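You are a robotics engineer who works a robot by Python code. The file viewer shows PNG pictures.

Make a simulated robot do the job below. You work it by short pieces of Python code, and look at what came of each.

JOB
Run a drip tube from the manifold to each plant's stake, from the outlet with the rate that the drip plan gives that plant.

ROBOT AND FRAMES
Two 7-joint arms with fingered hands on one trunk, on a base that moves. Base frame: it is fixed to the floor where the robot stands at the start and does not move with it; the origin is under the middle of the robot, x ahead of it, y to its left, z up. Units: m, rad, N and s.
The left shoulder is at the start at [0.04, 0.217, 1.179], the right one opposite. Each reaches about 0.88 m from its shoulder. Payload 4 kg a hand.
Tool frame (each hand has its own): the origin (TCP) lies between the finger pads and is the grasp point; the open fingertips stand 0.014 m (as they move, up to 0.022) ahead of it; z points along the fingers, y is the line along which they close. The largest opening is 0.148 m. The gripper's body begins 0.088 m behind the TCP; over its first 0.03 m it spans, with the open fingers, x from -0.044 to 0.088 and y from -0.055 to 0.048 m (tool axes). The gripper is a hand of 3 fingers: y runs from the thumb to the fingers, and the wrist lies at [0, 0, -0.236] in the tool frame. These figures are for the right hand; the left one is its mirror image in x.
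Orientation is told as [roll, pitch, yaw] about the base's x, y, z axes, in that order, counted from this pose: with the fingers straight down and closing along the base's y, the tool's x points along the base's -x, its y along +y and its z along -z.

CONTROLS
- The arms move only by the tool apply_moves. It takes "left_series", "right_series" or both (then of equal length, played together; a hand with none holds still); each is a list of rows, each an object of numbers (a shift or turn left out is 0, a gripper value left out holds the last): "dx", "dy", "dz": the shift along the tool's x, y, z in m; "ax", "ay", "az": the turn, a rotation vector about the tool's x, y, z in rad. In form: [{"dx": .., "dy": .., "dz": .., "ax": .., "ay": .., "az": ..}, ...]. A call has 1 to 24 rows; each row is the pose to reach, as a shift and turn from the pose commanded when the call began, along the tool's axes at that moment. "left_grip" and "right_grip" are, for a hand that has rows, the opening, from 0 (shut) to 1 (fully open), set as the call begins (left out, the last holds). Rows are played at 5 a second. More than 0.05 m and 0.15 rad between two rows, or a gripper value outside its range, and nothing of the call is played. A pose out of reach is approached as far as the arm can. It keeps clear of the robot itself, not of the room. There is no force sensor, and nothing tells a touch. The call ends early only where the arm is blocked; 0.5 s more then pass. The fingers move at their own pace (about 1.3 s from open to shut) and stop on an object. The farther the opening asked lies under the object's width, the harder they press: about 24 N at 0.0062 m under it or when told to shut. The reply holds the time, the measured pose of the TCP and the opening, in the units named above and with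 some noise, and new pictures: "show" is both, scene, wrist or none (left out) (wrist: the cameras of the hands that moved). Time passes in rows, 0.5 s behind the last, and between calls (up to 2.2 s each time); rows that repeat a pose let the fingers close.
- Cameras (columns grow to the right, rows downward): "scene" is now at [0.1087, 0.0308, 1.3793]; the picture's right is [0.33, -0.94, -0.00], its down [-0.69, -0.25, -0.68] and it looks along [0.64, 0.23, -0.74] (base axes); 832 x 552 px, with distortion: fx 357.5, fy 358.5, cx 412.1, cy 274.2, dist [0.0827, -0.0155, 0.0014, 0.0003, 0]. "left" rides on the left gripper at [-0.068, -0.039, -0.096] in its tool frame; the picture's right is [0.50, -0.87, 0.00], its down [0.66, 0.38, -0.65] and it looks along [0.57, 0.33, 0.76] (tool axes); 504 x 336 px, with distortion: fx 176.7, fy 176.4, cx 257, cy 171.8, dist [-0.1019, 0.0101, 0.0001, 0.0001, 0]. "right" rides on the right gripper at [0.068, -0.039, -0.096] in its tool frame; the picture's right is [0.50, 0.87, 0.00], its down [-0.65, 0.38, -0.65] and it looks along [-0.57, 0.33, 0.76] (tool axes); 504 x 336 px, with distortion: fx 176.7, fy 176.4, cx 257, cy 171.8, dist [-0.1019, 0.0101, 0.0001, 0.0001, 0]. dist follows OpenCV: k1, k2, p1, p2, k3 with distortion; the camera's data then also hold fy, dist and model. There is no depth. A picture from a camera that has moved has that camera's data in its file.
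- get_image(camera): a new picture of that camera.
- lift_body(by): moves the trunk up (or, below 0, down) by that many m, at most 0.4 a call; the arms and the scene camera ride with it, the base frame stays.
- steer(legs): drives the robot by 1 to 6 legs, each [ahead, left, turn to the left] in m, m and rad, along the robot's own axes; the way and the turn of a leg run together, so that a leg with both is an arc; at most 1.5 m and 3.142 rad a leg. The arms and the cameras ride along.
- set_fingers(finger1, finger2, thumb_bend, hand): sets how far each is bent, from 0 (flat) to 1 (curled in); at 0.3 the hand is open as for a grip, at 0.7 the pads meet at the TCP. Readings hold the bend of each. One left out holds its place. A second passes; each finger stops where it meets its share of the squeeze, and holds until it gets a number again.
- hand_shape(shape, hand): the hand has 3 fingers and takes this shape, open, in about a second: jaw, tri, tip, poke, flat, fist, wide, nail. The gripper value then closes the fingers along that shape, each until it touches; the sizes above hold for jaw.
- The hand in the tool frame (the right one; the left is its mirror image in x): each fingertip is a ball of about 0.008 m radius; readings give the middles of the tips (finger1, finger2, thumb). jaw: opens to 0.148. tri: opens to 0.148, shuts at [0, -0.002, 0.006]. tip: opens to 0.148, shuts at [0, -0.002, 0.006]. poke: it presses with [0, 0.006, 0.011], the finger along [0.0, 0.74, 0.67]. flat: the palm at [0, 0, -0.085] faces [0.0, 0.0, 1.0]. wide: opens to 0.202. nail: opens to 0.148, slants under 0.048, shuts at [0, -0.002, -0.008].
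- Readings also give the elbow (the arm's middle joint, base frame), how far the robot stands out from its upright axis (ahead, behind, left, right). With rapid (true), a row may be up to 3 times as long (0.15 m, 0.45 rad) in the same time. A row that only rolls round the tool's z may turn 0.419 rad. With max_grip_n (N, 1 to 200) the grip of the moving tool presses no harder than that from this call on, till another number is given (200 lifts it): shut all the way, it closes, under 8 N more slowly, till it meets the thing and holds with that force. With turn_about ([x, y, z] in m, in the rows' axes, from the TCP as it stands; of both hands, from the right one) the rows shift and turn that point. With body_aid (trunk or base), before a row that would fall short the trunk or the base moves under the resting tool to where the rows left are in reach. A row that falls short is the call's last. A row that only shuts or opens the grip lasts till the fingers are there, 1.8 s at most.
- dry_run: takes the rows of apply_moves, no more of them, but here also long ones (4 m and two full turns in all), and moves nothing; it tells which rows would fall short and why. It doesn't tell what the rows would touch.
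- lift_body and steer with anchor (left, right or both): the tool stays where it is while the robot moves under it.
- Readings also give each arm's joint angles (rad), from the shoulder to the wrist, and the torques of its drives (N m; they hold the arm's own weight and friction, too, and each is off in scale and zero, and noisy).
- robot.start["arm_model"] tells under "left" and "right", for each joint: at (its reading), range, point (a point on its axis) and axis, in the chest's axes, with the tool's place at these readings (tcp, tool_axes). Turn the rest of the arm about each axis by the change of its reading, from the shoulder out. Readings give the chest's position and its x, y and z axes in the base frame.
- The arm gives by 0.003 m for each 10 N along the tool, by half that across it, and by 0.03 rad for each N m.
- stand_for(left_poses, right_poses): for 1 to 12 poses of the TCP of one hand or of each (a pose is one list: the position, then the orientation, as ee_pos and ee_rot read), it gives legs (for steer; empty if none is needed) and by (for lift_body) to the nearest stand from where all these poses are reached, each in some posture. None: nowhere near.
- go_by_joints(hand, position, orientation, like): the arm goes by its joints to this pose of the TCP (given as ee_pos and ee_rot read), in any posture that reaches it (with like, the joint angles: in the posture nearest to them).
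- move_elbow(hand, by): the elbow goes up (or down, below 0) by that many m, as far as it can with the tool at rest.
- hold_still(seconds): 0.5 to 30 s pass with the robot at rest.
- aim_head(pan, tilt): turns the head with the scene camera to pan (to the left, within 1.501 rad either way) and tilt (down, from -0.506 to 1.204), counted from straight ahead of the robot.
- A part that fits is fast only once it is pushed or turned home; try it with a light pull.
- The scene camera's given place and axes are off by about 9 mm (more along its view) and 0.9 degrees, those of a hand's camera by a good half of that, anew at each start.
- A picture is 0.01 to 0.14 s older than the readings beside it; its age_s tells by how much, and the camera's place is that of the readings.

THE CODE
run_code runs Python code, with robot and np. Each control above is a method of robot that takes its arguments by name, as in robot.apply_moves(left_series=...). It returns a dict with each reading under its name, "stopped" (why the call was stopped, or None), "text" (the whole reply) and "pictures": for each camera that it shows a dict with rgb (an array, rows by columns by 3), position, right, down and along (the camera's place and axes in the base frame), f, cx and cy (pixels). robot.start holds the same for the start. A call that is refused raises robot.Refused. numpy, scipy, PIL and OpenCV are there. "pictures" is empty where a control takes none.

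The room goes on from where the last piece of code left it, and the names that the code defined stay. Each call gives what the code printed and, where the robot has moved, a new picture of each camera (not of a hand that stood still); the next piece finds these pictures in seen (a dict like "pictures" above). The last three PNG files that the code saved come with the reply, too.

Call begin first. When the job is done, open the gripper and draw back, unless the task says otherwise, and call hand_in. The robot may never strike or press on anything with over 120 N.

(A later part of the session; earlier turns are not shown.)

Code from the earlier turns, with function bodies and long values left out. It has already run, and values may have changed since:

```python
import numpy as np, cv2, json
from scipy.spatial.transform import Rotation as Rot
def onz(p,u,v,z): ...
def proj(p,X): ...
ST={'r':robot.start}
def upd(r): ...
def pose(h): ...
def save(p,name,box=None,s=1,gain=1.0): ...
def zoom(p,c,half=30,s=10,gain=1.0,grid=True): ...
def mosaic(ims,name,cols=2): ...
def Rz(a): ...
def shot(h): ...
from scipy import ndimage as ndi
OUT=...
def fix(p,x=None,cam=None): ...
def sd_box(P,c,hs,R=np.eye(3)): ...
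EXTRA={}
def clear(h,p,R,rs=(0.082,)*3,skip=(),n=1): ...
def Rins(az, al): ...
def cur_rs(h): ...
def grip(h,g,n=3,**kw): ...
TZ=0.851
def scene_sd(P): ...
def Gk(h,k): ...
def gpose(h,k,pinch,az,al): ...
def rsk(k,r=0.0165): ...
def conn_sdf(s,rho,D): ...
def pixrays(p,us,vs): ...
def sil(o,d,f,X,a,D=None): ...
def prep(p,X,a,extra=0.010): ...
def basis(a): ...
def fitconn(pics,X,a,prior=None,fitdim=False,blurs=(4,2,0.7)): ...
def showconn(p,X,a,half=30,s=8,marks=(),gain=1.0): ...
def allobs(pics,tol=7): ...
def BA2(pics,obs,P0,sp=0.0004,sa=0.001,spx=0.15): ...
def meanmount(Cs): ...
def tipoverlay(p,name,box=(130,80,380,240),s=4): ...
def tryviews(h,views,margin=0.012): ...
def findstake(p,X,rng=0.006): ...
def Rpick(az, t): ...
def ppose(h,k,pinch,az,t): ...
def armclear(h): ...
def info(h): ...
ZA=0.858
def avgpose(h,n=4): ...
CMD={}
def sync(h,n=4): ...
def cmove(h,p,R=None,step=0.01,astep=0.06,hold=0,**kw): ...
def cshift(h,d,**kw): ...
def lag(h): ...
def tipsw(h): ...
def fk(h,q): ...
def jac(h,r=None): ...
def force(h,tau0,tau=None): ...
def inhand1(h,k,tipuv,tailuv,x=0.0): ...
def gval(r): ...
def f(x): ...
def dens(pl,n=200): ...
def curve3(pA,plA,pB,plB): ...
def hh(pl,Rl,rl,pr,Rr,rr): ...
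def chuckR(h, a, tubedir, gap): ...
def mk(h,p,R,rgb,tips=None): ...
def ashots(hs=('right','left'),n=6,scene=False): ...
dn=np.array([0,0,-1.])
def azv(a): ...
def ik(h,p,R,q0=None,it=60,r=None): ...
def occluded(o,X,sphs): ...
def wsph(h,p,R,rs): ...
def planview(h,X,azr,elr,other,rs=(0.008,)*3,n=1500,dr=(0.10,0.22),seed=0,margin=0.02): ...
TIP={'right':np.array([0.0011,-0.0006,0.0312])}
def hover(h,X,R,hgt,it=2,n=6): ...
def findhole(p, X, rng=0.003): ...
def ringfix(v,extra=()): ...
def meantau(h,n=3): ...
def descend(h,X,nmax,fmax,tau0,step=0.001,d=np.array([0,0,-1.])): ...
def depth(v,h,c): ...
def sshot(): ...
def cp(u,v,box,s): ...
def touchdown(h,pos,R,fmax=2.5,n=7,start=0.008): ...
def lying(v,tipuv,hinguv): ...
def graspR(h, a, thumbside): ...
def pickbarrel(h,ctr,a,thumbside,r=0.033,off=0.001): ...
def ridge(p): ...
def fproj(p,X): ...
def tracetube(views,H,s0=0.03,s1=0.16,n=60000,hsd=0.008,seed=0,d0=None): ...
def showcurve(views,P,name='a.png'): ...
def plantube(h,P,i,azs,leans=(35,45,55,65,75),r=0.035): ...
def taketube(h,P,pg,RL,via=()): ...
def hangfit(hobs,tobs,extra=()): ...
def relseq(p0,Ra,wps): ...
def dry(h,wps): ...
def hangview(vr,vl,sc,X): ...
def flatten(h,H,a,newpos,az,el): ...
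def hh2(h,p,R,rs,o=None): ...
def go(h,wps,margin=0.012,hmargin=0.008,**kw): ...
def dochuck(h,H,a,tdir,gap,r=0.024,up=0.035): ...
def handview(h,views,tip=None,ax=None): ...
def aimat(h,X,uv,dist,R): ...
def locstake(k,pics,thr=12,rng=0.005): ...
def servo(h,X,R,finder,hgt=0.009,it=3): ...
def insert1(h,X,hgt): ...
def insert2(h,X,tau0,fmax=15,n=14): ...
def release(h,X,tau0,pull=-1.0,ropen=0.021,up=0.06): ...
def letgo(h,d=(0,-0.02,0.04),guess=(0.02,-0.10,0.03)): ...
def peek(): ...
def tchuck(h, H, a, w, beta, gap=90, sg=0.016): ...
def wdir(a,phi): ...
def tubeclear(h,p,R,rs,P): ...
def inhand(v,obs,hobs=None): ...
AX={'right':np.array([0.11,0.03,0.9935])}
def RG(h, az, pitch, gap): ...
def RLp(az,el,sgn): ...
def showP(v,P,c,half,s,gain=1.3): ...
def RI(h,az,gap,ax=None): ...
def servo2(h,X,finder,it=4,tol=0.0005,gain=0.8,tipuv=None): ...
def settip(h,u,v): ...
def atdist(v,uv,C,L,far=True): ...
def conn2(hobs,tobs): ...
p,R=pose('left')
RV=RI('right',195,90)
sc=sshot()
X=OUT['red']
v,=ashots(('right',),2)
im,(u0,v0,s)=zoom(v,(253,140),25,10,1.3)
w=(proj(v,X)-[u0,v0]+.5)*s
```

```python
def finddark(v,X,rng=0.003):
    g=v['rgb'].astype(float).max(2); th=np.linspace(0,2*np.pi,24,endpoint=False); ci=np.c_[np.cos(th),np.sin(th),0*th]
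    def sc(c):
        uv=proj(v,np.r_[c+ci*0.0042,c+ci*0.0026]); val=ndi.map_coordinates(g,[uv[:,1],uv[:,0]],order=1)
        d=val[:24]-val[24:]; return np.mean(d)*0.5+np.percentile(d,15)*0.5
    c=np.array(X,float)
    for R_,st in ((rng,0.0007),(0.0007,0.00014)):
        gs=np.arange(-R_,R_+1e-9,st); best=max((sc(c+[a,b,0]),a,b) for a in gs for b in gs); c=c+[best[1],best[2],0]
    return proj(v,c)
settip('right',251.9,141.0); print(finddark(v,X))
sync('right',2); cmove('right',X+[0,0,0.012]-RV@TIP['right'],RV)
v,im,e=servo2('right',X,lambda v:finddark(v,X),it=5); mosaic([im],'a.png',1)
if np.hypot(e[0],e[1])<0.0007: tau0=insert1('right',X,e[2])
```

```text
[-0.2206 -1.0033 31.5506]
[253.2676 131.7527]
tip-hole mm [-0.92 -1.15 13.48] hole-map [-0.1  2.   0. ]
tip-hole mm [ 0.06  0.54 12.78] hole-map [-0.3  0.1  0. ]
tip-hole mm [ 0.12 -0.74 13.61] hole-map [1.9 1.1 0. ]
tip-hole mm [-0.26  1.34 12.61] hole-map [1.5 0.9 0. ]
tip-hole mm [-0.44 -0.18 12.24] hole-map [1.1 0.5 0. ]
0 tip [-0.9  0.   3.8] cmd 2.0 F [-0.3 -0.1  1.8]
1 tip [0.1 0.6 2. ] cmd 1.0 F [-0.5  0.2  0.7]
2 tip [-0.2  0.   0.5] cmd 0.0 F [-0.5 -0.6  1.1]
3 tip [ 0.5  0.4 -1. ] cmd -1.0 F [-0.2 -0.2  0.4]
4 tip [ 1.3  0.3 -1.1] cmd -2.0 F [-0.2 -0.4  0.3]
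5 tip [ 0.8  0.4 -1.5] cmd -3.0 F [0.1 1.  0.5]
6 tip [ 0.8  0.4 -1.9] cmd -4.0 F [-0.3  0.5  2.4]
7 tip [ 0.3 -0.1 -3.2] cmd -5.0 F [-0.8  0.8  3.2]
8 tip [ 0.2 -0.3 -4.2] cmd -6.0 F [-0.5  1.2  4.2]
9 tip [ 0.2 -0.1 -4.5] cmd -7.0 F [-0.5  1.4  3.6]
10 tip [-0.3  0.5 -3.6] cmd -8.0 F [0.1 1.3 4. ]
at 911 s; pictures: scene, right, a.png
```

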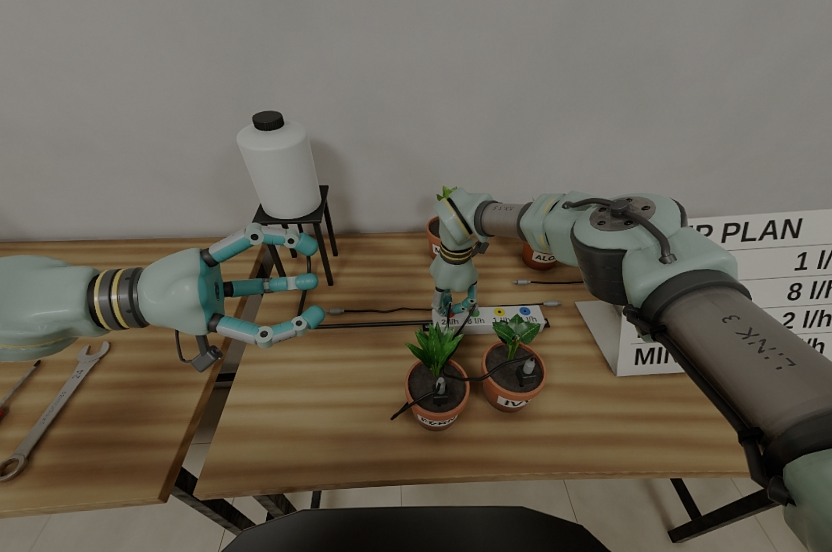

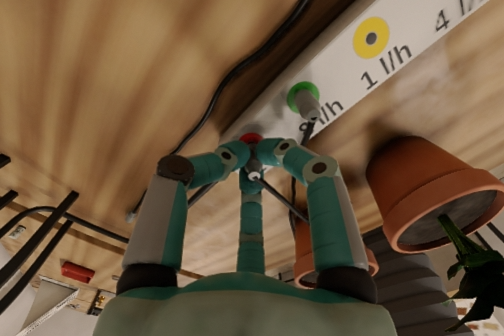

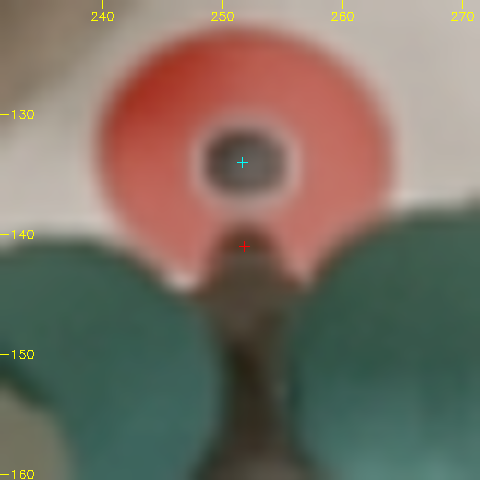

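```python
def insert2(h,X,tau0,fmax=15,n=18):
    for i in range(n):
        r=cshift(h,[0,0,-0.001]); F=force(h,tau0); p,R=pose(h); t=(p+R@TIP[h]-X)*1000
        print(i,'tip',np.round(t,1),'F',F)
        if F[2]>fmax or t[2]<-15.5 or r['stopped']: break
insert2('right',X,tau0)
v=fix(shot('right')); mosaic([zoom(v,(255,148),20,12,1.6)[0]],'a.png',1)
```

```text
0 tip [-0.2  0.3 -4.1] F [-0.5  1.4  6.4]
1 tip [-0.2 -1.1 -6.2] F [-0.5  2.   7.2]
2 tip [-0.4 -0.8 -6.5] F [0.1 1.6 8.7]
3 tip [ 0.5 -0.7 -7. ] F [-0.3  1.6  8.1]
4 tip [ 0.4 -0.5 -7.3] F [-0.5  0.9 11. ]
5 tip [ 0.5 -0.9 -8.9] F [-0.5  1.2 10.4]
6 tip [  2.1   0.9 -10.4] F [-1.3  0.6  8.2]
7 tip [  1.8   0.9 -10.8] F [0.2 1.5 8. ]
8 tip [  0.    0.3 -11.4] F [-0.4  1.3  8.7]
9 tip [ -0.1   0.3 -11.5] F [ 0.3  1.9 10.4]
10 tip [ -0.1   0.3 -11.5] F [-0.3  1.6 11.8]
11 tip [  0.1   0.3 -11.7] F [-0.2  1.5 13.3]
12 tip [  0.2   0.3 -11.8] F [-0.6  1.2 14.9]
13 tip [  0.9   0.3 -12.5] F [-0.8  1.2 16.7]
at 918 s; pictures: scene, right, a.png
```

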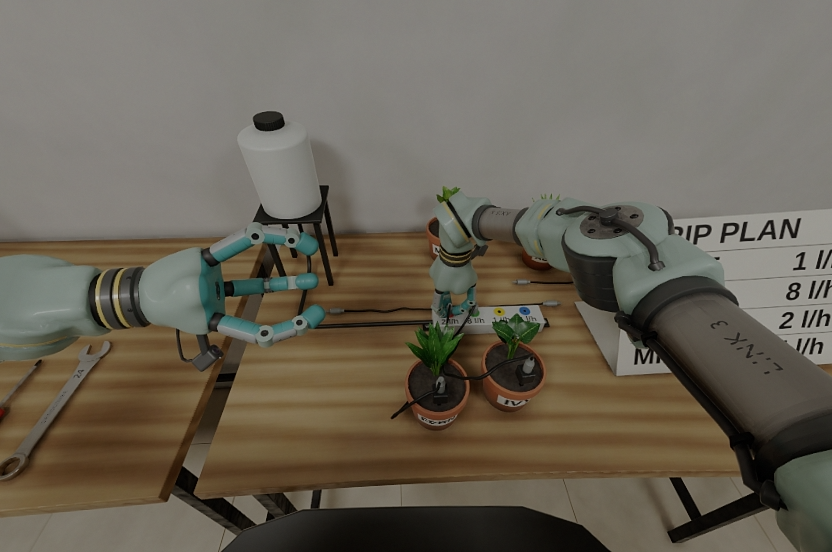

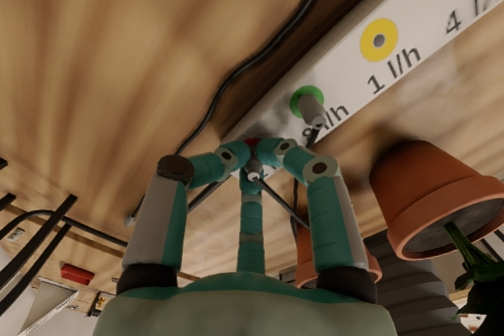

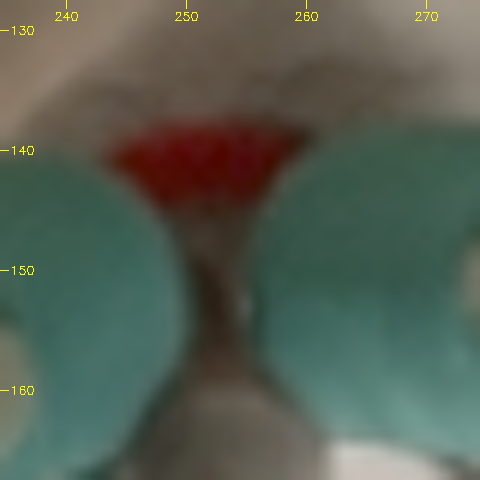

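```python
def release(h,X,tau0,pull=-1.0,ropen=0.019,up=0.06,updir=(0,0,1)):
    cshift(h,[0,0,0.004],step=0.002)
    for i in range(10):
        cshift(h,[0,0,0.001]); F=force(h,tau0,meantau(h,2)); p,R=pose(h); print('tip',np.round((p+R@TIP[h]-X)*1000,1),'F',F)
        if F[2]<pull: break
    cshift(h,[0,0,-0.002])
    r=cmove(h,CMD[h][0],hold=4,max_grip_n=3); print('eased',r[h+'_fingertips'])
    r=cmove(h,CMD[h][0],hold=4,**{h+'_grip':gval(ropen)}); print('open',r[h+'_fingertips'])
    cshift(h,np.array(updir)*up,step=0.01)
    v,sc=ashots((h,),3,scene=True)
    mosaic([showconn(v,X,dn,30,8,gain=1.5),showconn(sc,X,dn,24,10,gain=1.5)],'a.png',2)
release('right',X,tau0,pull=-2.0)
EXTRA['plug_red']=(X[:2],0.008,X[2],X[2]+0.04)
```

```text
tip [  0.7   0.3 -12.1] F [0.8 1.8 8.4]
tip [  0.5   0.3 -12. ] F [1.2 2.  6.2]
tip [  1.4   1.8 -11.8] F [1.8 2.2 4.7]
tip [  1.4   1.8 -11.8] F [1.7 2.2 4.4]
tip [  1.2   1.7 -11.7] F [2.4 2.6 2.9]
tip [  1.1   1.6 -11.5] F [2.8 3.1 0.8]
tip [  1.2   1.9 -11.3] F [ 0.6  0.8 -1.5]
tip [  0.    0.4 -10.4] F [ 2.1  2.2 -4.5]
eased [[0.0109, 0.0061, 0.0058], [-0.0115, 0.0059, 0.0062], [0.0003, -0.0121, 0.0045]]
open [[0.0168, 0.0091, 0.0066], [-0.0173, 0.0095, 0.0062], [-0.0004, -0.0187, 0.0066]]
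at 937 s; pictures: scene, right, a.png
```

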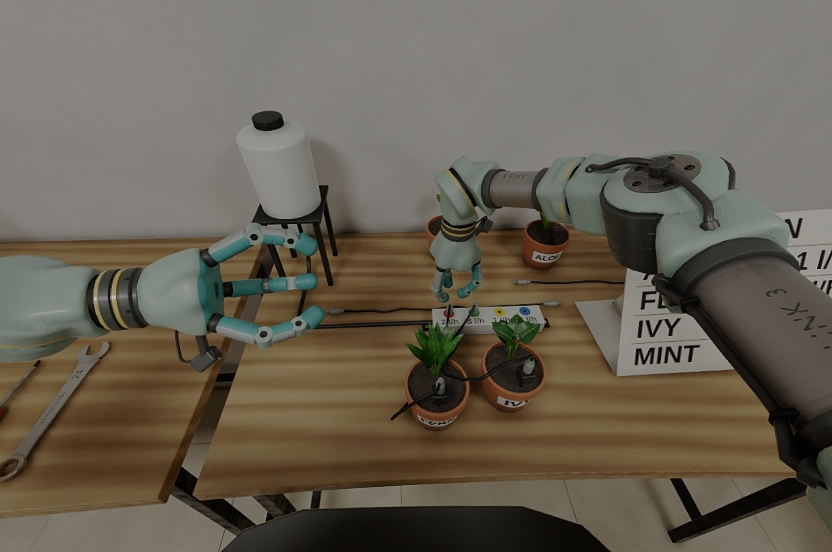

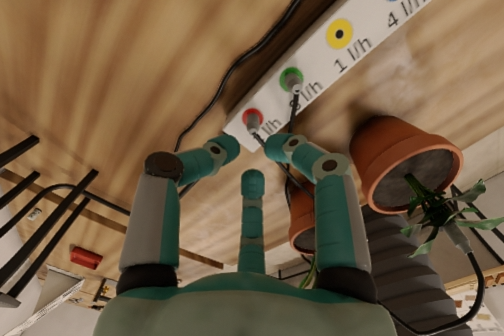

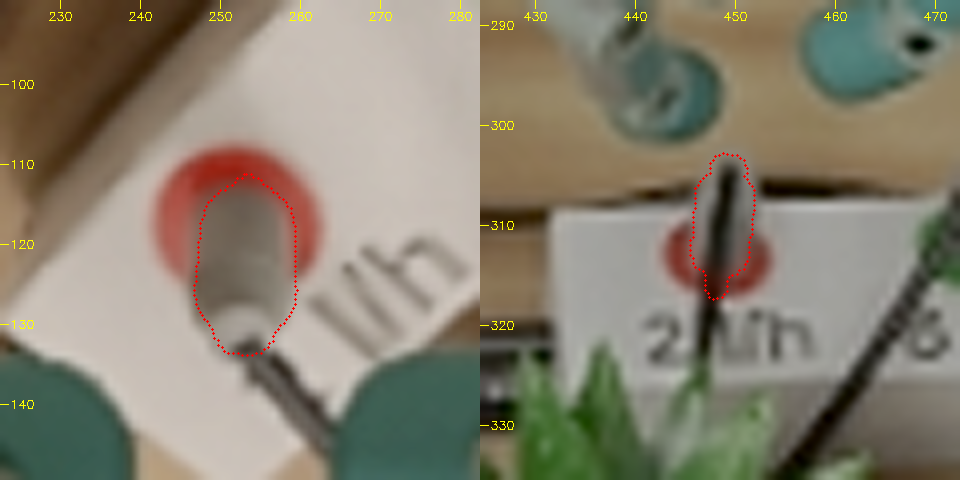

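```python
p,R=pose('right'); go('right',[(p+[0,0,0.12],R),(np.array([0.55,0.15,1.25]),R),(np.array([0.50,0.10,1.36]),RG('right',190,35,90))],step=0.025); info('right')
print({k:v for k,v in ST['r'].items() if 'stand' in k or 'chest' in k})
sc=sshot(); Cg=onz(sc,336,311.5,ZA); print(Cg)
for ts in ((1,0,0),(-1,0,0)):
    R=graspR('left',np.array([0,1.,0]),np.array(ts,float)); pos=np.r_[Cg[:2],TZ+0.0155]
    for dz in (0,-0.1,-0.18):
        rr=dict(ST['r']); rr['chest position']=np.array(ST['r']['chest position'])+[0,0,dz]
        q,e,el=ik('left',pos,R,q0=[1,0.5,-1.5,1.2,-1.5,1.4,0.5*ts[0]*3-1],r=rr); print(ts,dz,np.round(q,2),round(e,4),el,clear('left',pos,R,(0.027,)*3,skip=('table',)))
save(sc,'s.png',(270,230,630,440),3,1.4)
```

```text
right [0.4993, 0.1004, 1.3605] q [2.632, 1.114, -1.936, 2.225, -1.85, 1.684, 0.408] elbow [0.2208, -0.1527, 1.48] arm (0.4948, 'plug_ivy') hand (0.2081, 'column', 'f23')
{'stands out': [0.459, 0.276, 0.627, 0.603], 'chest position': [0.0845, 0.3795, 1.32], 'chest axes': [[1.0, 0.0005, -0.0031], [-0.0005, 1.0, -0.0001], [0.0031, 0.0001, 1.0]]}
[0.7345 0.5538 0.858 ]
(1, 0, 0) 0 [ 1.24 -0.03 -1.96  0.08 -1.62  1.43 -0.3 ] 0.0098 [0.468  0.5973 1.2073] (0.015, 'tank', 'cam')
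(1, 0, 0) -0.1 [ 1.45  0.21 -1.82  0.67 -1.89  1.56 -0.01] 0.0001 [0.4791 0.6445 1.1698] (0.015, 'tank', 'cam')
(1, 0, 0) -0.18 [ 1.59  0.26 -1.83  0.79 -1.89  1.69 -0.  ] 0.0001 [0.4799 0.6618 1.1416] (0.015, 'tank', 'cam')
(-1, 0, 0) 0 [ 1.26  0.   -2.    0.17 -1.59  1.4  -2.97] 0.1094 [0.4655 0.5795 1.201 ] (0.0264, 'tank', 'body-0.24')
(-1, 0, 0) -0.1 [ 1.51  0.19 -2.05  0.67 -1.63  1.45 -2.97] 0.0472 [0.4818 0.6389 1.1862] (0.0264, 'tank', 'body-0.24')
(-1, 0, 0) -0.18 [ 1.67  0.23 -2.07  0.79 -1.62  1.56 -2.97] 0.0454 [0.4806 0.6544 1.1619] (0.0264, 'tank', 'body-0.24')
at 943 s; pictures: scene, right, s.png
```

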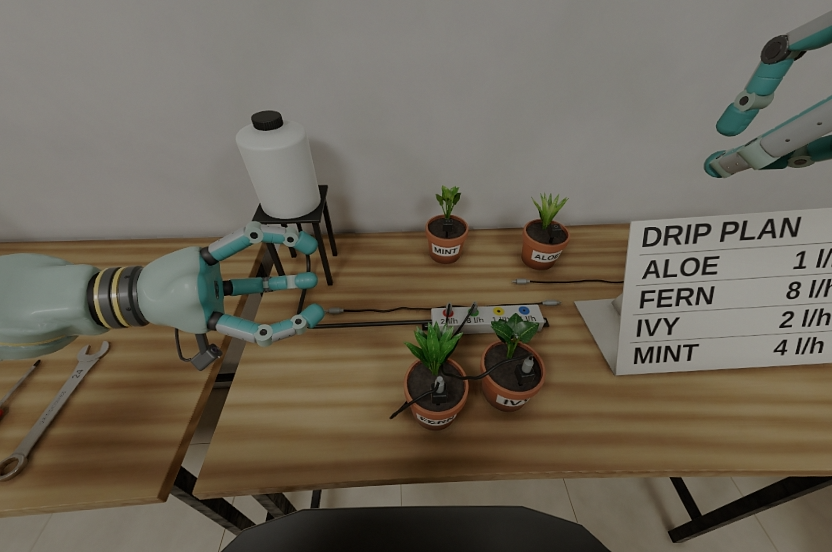

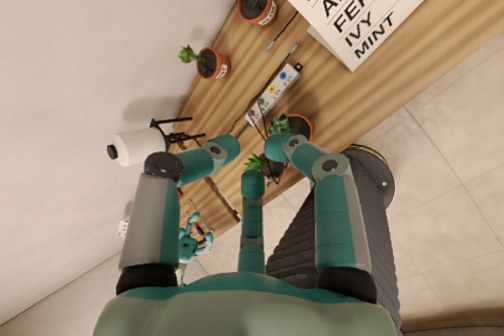

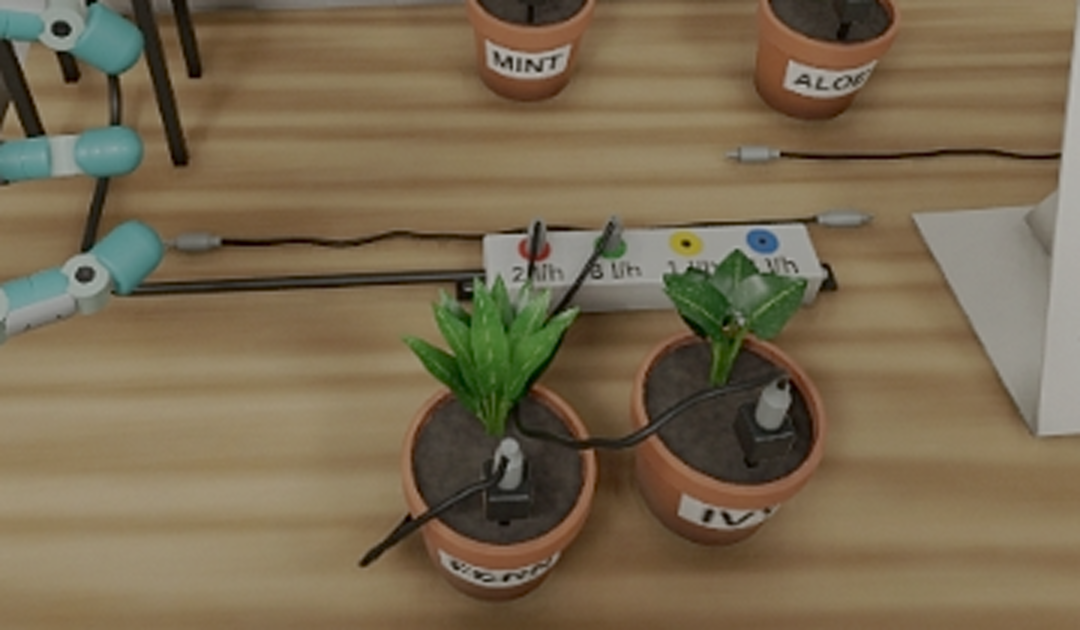

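```python
R=graspR('left',np.array([0,1.,0]),np.array([1.,0,0])); grip('left',gval(0.027),2,max_grip_n=200)
p,R0_=pose('left')
go('left',[(np.array([0.56,0.52,1.25]),R)],step=0.03,astep=0.12); info('left')
upd(robot.lift_body(by=-0.12)); print(ST['r']['chest position'])
go('left',[(np.array([0.70,0.53,1.02]),R),(np.array([0.715,0.54,0.95]),R)],step=0.02); info('left')
vl,sc=ashots(('left',),3,scene=True)
mosaic([zoom(vl,proj(vl,Cg),40,8,1.2)[0],zoom(sc,proj(sc,Cg),20,16,1.4)[0]],'a.png',2)
```

```text
left [0.56, 0.5187, 1.2502] q [2.084, 0.541, -1.791, 1.705, -1.744, 1.904, 0.499] elbow [0.4094, 0.76, 1.4767] arm (0.2516, 'tank') hand (0.1928, 'tank', 'cam')
[0.0837, 0.3792, 1.2032]
left [0.7156, 0.5413, 0.9487] q [1.681, 0.325, -1.901, 1.012, -1.815, 1.642, 0.157] elbow [0.4762, 0.686, 1.2326] arm (0.0476, 'tank') hand (0.0346, 'tank', 'cam')
at 956 s; pictures: scene, right, left, a.png
```

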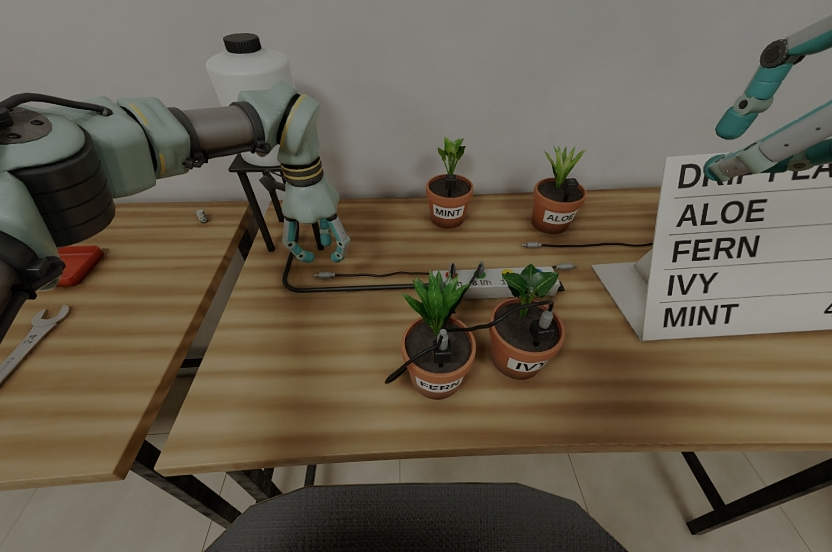

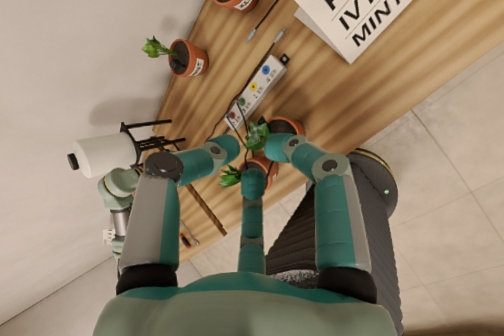

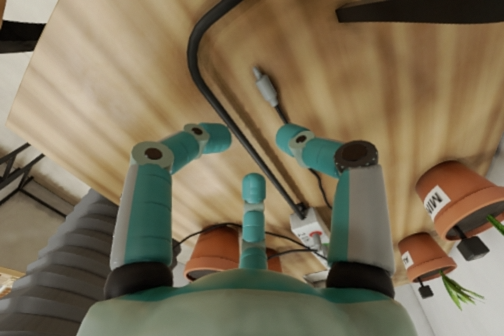

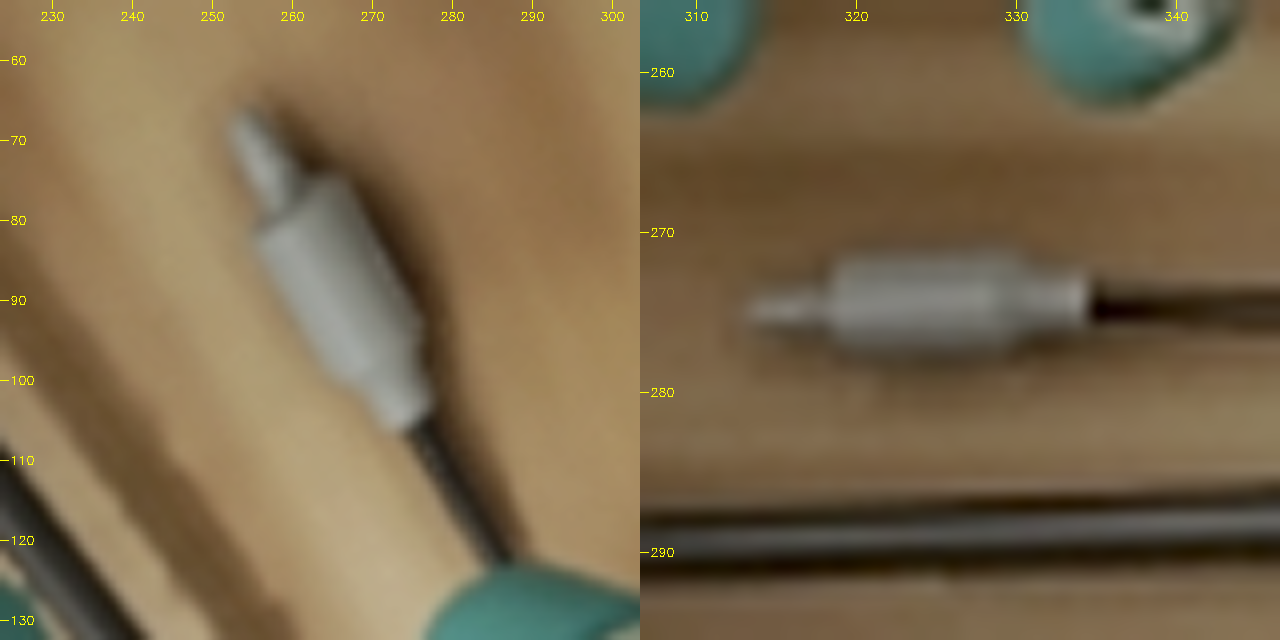

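```python
ctr,a=lying(vl,(253.5,66.5),(275,105.3)); lying(sc,(313,274.8),(334.6,274.4))
print('hose',onz(vl,215,103,TZ+0.005),onz(vl,195,60,TZ+0.005),'leg',onz(vl,340,14,TZ))
ok=pickbarrel('left',ctr,a,(1,0,0),r=0.027,off=0.004); print(ok); info('left')
```

```text
tip [0.7382 0.5815 0.858 ] hinge [0.7389 0.5359 0.858 ] len 0.0457 az 90.9
tip [0.7382 0.5826 0.858 ] hinge [0.7385 0.5377 0.858 ] len 0.0448 az 90.4
hose [0.6823 0.571  0.856 ] [0.6919 0.616  0.856 ] leg [0.8294 0.5828 0.851 ]
yaw 90.87684441353417 (0.016, 'tank', 'cam')
touch [0.8577 0.8571 0.8578] [-0.7  0.5  1.6]
closed 0.016 [[-0.0042, 0.0082, 0.002], [0.0098, 0.0092, 0.0044], [0.0003, -0.0149, 0.0062]]
lifted 0.0156
True
left [0.7351, 0.5557, 0.8941] q [1.571, 0.276, -1.904, 0.827, -1.806, 1.578, 0.068] elbow [0.4809, 0.6686, 1.1926] arm (0.0253, 'tank') hand (0.0152, 'tank', 'cam')
at 967 s; pictures: scene, left, b.png
```

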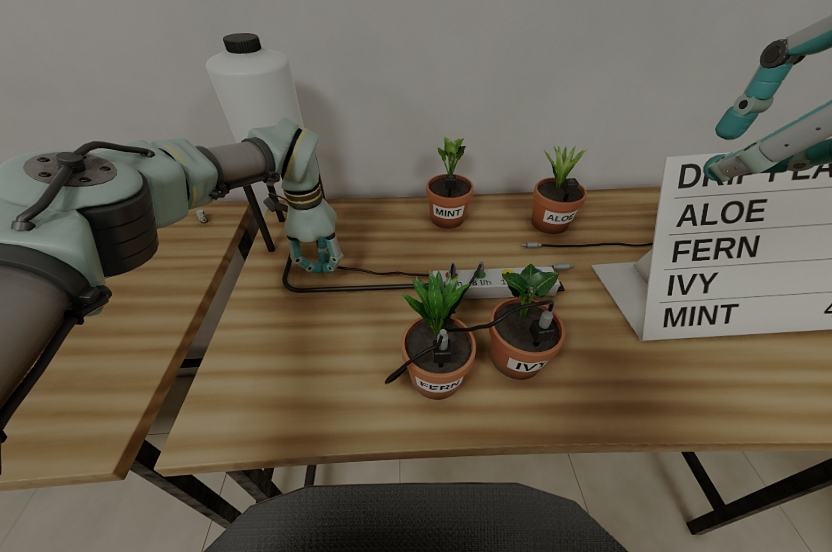

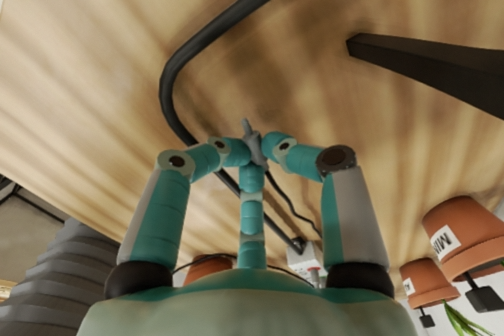

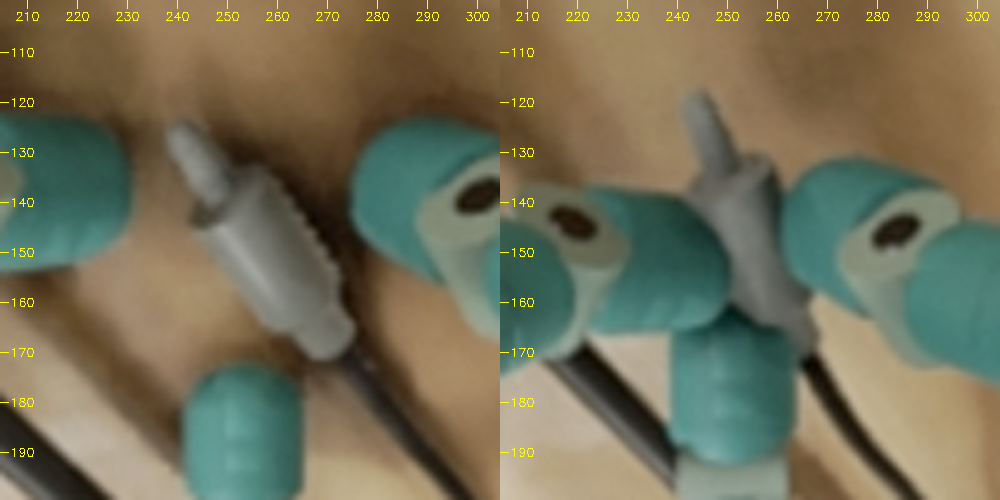

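```python
p,Rp=pose('left')
def RP(Rp,yaw,pitch,az): # yaw the pick pose, then swing fingers up toward az
    return Rot.from_rotvec(np.cross(dn,azv(az))*np.radians(pitch)).as_matrix()@Rz(yaw)@Rp
wps=[(p+[-0.005,-0.02,0.05],Rp),(np.array([0.735,0.48,1.03]),Rp),(np.array([0.755,0.41,1.20]),RP(Rp,-40,25,-15)),(np.array([0.765,0.33,1.40]),RP(Rp,-90,60,-20))]
go('left',wps,step=0.015,astep=0.06); info('left'); print(ST['r']['left_gripper_width'])
sc=sshot(); save(sc,'s.png',(300,100,650,400),3,1.4)
```

```text
left [0.7641, 0.332, 1.4013] q [2.251, 0.133, -1.695, 1.105, -1.962, 1.203, -0.759] elbow [0.4079, 0.6164, 1.4302] arm (0.3, 'tank') hand (0.2328, 'tank', 'f13')
0.0153
at 977 s; pictures: scene, left, s.png
```

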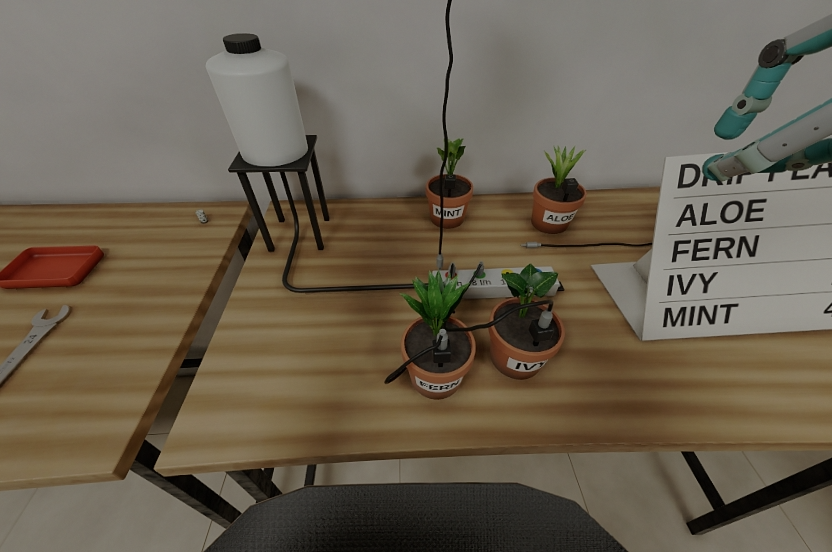

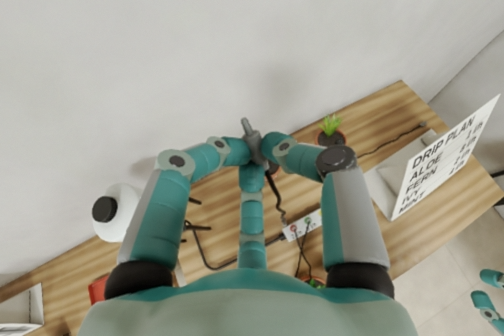

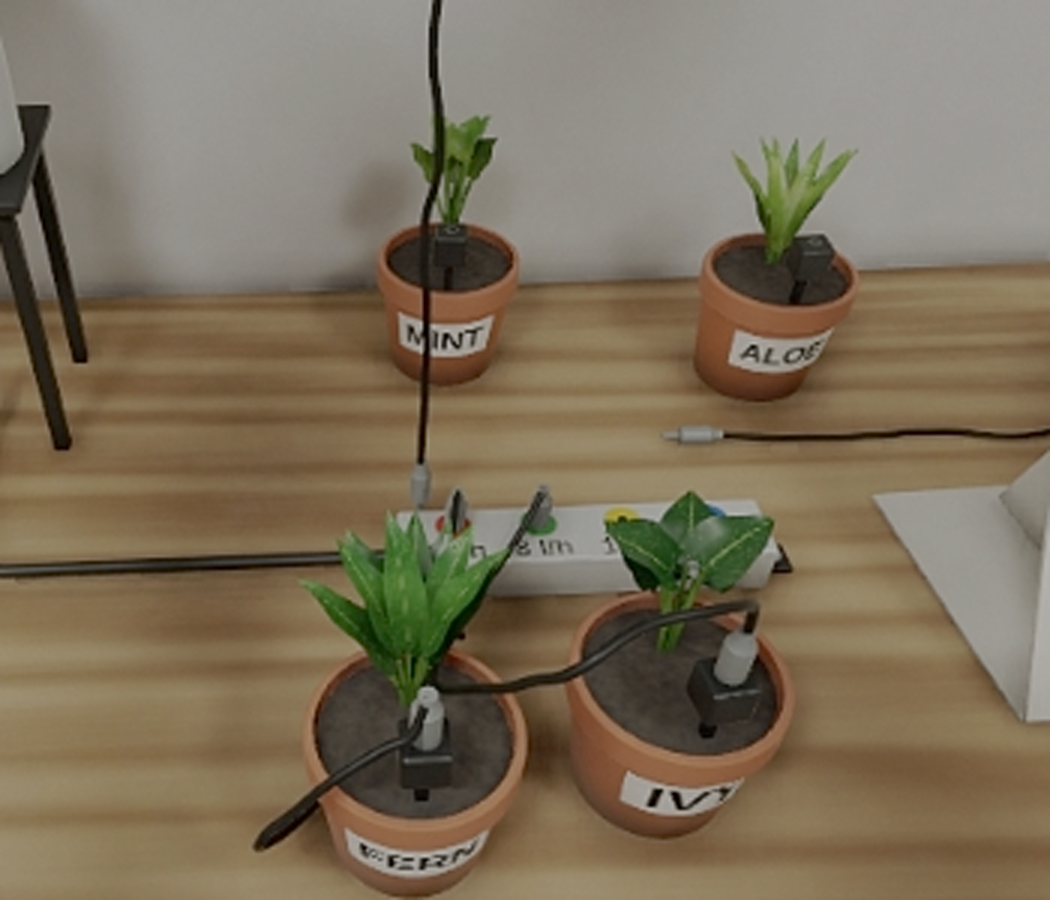

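```python
upd(robot.lift_body(by=0.11)); p,R=pose('left')
go('left',[(p+[-0.02,0,0.08],R),(np.array([0.55,0.33,1.68]),RP(Rp,-100,85,-35))],step=0.012,astep=0.05); info('left')
Hg=np.array([0.55,0.33,1.16])
pC,RC=tchuck('right',Hg,dn,azv(-130),30,210,0.018); wv=azv(-130)
grip('right',gval(0.03),2,max_grip_n=200)
pre=pC-RC[:,2]*0.05+wv*0.04
print(ik('right',pre,RC))
go('right',[(pre+[0,-0.03,0.05],RC),(pre,RC)],step=0.03,astep=0.12); info('right')
upd(robot.hold_still(seconds=3))
vr,sc=ashots(('right',),2,scene=True)
mosaic([zoom(vr,proj(vr,Hg),40,8,1.2)[0],zoom(sc,proj(sc,Hg),40,8,1.4)[0]],'a.png',2)
```

```text
left [0.5476, 0.3316, 1.6793] q [2.515, 0.435, -1.431, 1.714, -2.145, 1.138, -0.312] elbow [0.3178, 0.7242, 1.5917] arm (0.5014, 'tank') hand (0.4315, 'column', 'body-0.24')
(array([ 2.0653,  0.8039, -1.8466,  2.3144, -1.9019,  1.1576,  1.4193]), np.float64(6.065813916191986e-06), array([ 0.3652, -0.0829,  1.433 ]))
right [0.5075, 0.2773, 1.1971] q [2.08, 0.813, -1.843, 2.33, -1.901, 1.161, 1.431] elbow [0.3626, -0.0821, 1.4374] arm (0.3178, 'plant_ivy') hand (0.142, 'plant_fern', 'f19')
at 995 s; pictures: scene, right, left, a.png
```

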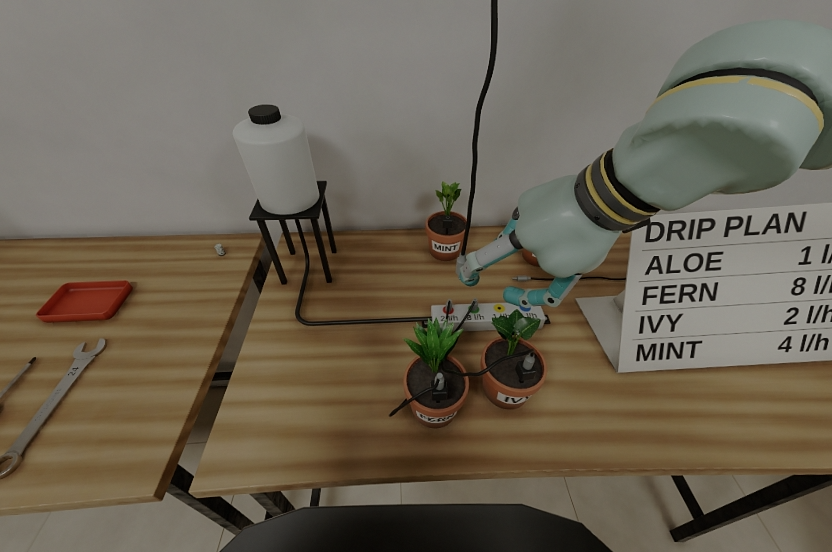

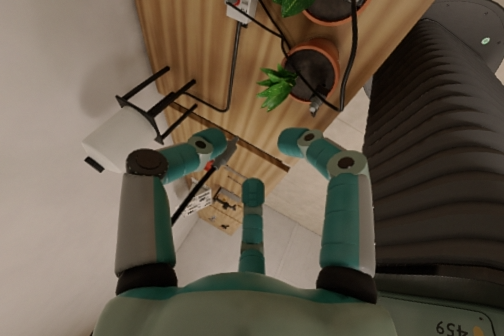

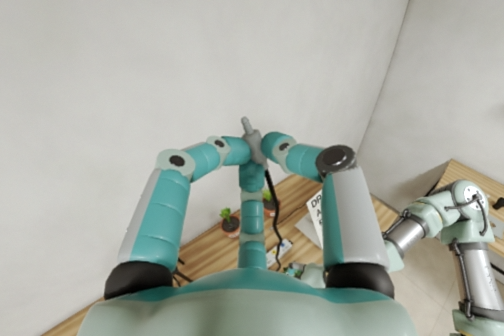

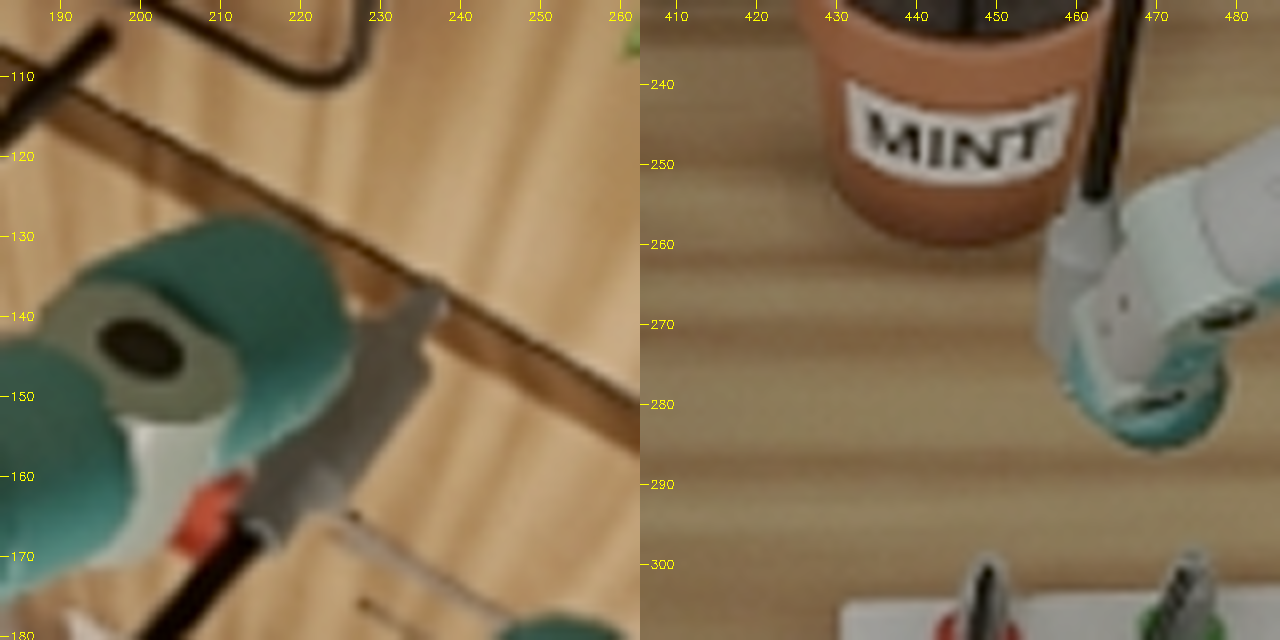

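```python
H,a=hangfit([(vr,214.3,167.2),(sc,462.3,253.7)],[(vr,237.3,137.0)],[(sc,460.2,267.5,0.02)]); Xs=H+a*0.031
ims=[]
for i in range(2):
    vr2,sc2=ashots(('right',),1+i,scene=True); ims+=[showconn(v,Xs,a,30,7,gain=1.3) for v in (vr2,sc2)]
mosaic(ims,'a.png',4)
```

```text
hinge [0.5368 0.3127 1.2001] [[0.1, -0.0], [-0.0, -0.1]]
axis [-0.0128  0.0383 -0.9992] 2.313857785491944 [ 0.5  0.2  0.1 -2.1 -0.   0. ]
at 997 s; pictures: scene, a.png
```

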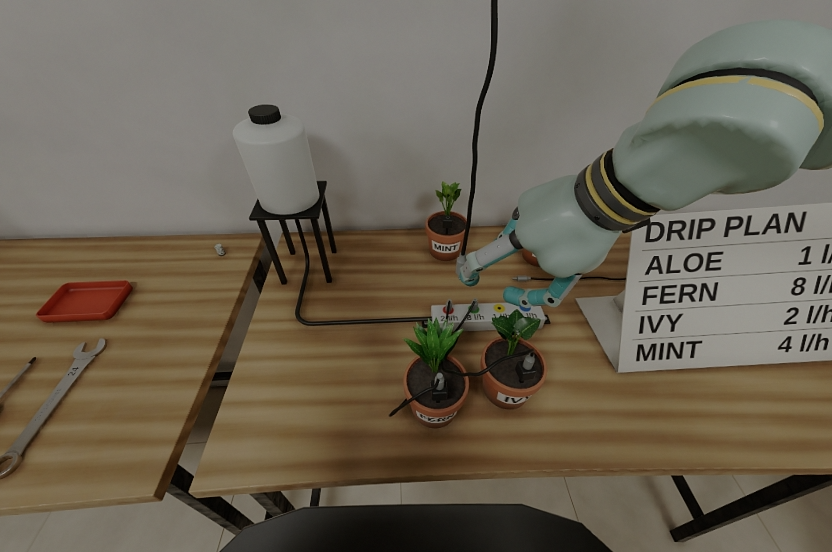

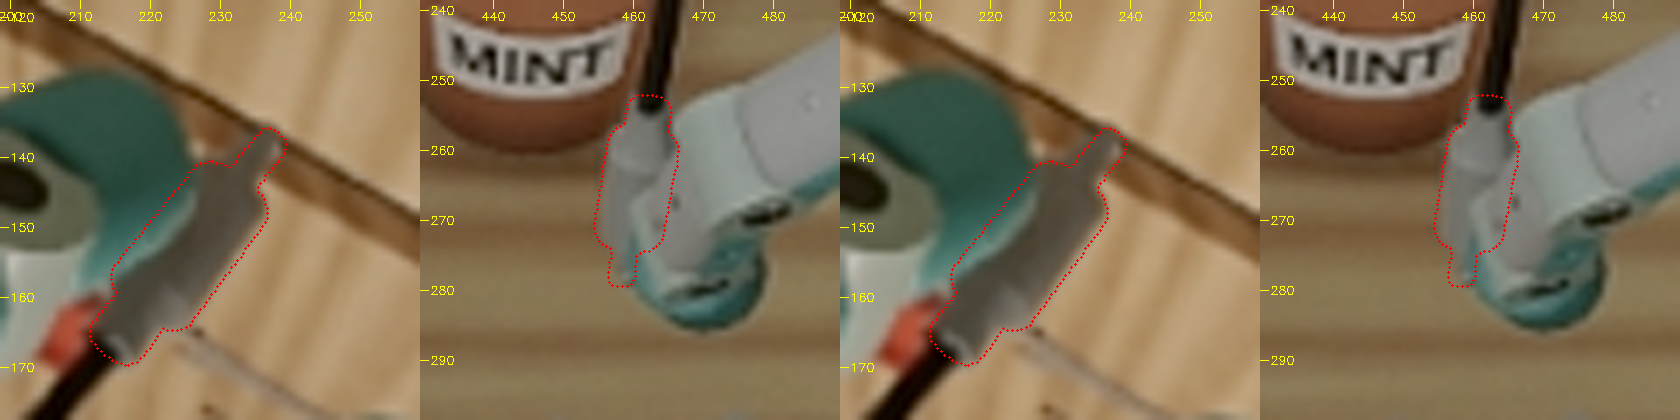

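```python
pC,RC=tchuck('right',H,a,wv,26,210,0.017)
go('right',[(pC+wv*0.025,RC),(pC,RC)],step=0.01); p,R=sync('right',3); cmove('right',pC,RC); print((pC-p)*1000)
vr,sc=ashots(('right',),3,scene=True)
mosaic([showconn(v,Xs,a,30,8,gain=1.3) for v in (vr,sc)],'a.png',2)
```

```text
[ 0.4105 -0.1906  1.7336]
at 1002 s; pictures: scene, right, a.png
```

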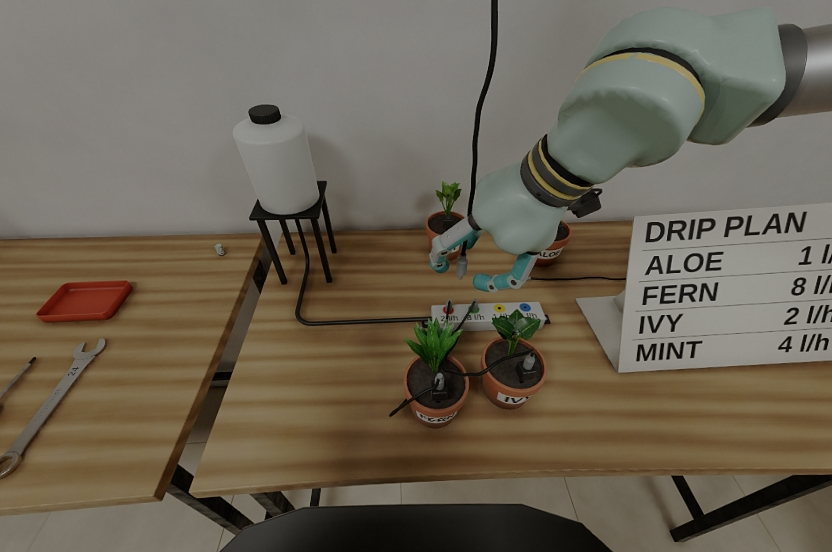

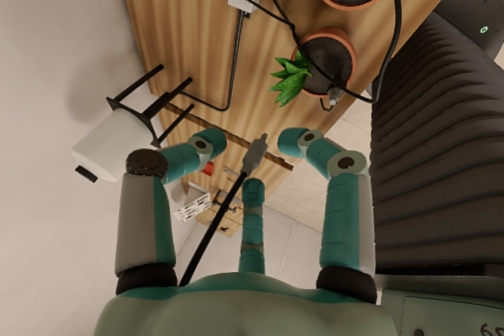

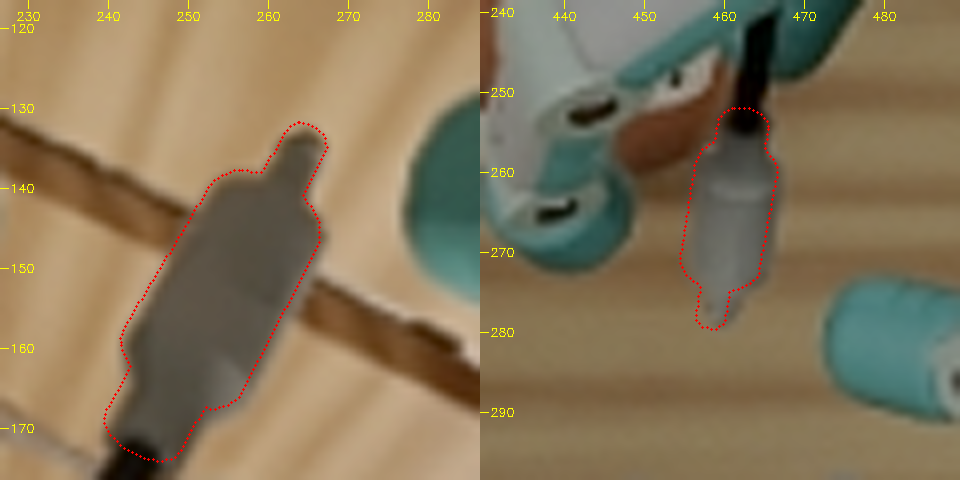

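```python
r=grip('right',0.0,6); print(r['right_gripper_width'],r['right_fingertips'])
vr,sc=ashots(('right',),3,scene=True); print(ST['r']['right_fingertips'])
handview('right',[vr,sc],np.array([0.0035,0.002,0.031]),np.array([0.11,0.04,0.993]))
```

```text
0.0125 [[0.009, 0.0056, 0.0047], [-0.0099, 0.0063, 0.0054], [-0.0003, -0.0119, 0.0054]]
[[0.009, 0.0056, 0.0047], [-0.0099, 0.0063, 0.0054], [-0.0003, -0.0119, 0.0054]]
at 1006 s; pictures: scene, right, a.png
```

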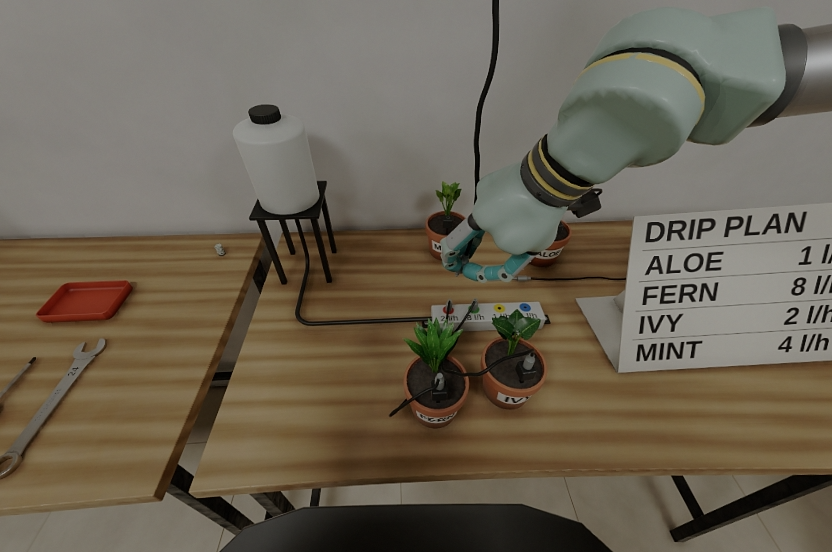

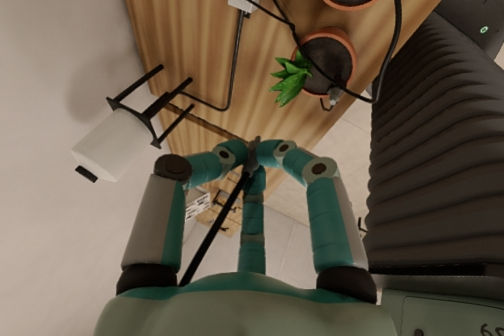

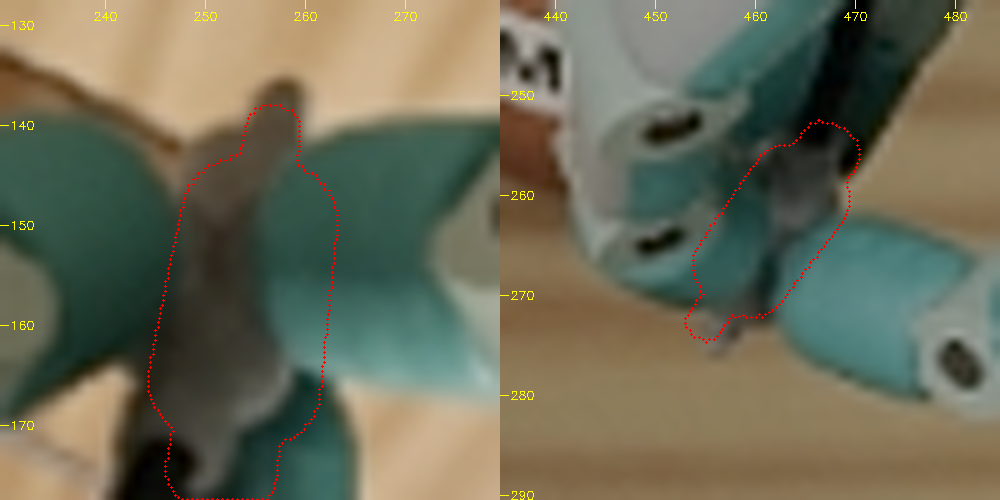

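```python
def tdist(): return round(float(np.linalg.norm(pose('left')[0]-pose('right')[0])),3)
p,R=pose('left'); R1=RLp(-55,10,-1); 
R2=Rot.from_rotvec(R1[:,2]*np.radians(-80)).as_matrix()@R1
go('left',[(np.array([0.57,0.47,1.56]),R1),(np.array([0.57,0.56,1.43]),R2)],step=0.02,astep=0.1); info('left'); print(tdist())
go('right',[(np.array([0.55,0.30,1.28]),RG('right',110,0,210)),(np.array([0.59,0.33,1.42]),RG('right',185,40,210))],step=0.02,astep=0.1); info('right'); print(tdist())
go('left',[(np.array([0.55,0.51,1.22]),RLp(-70,20,1))],step=0.02,astep=0.1); info('left'); print(tdist())
sc=sshot()
```

```text
left [0.5691, 0.56, 1.4315] q [1.92, 1.255, -1.4, 2.089, -1.279, 0.632, -0.429] elbow [0.2507, 0.9336, 1.3619] arm (0.3491, 'tank') hand (0.2496, 'tank', 'f13')
0.347
POSE ERR right [-0.0001 -0.0033  0.0014] 0.005708810055689036
right [0.5899, 0.3267, 1.4214] q [2.529, 0.382, -1.864, 1.792, -1.799, 1.52, -1.257] elbow [0.328, 0.0538, 1.594] arm (0.479, 'tank') hand (0.3187, 'column', 'th3')
0.235
left [0.5494, 0.5103, 1.2189] q [1.587, 1.194, -1.632, 2.147, -1.038, 0.463, 0.73] elbow [0.2814, 0.9248, 1.3139] arm (0.2831, 'tank') hand (0.1731, 'column', 'body-0.14')
0.276
at 1023 s; pictures: scene, right, left
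```

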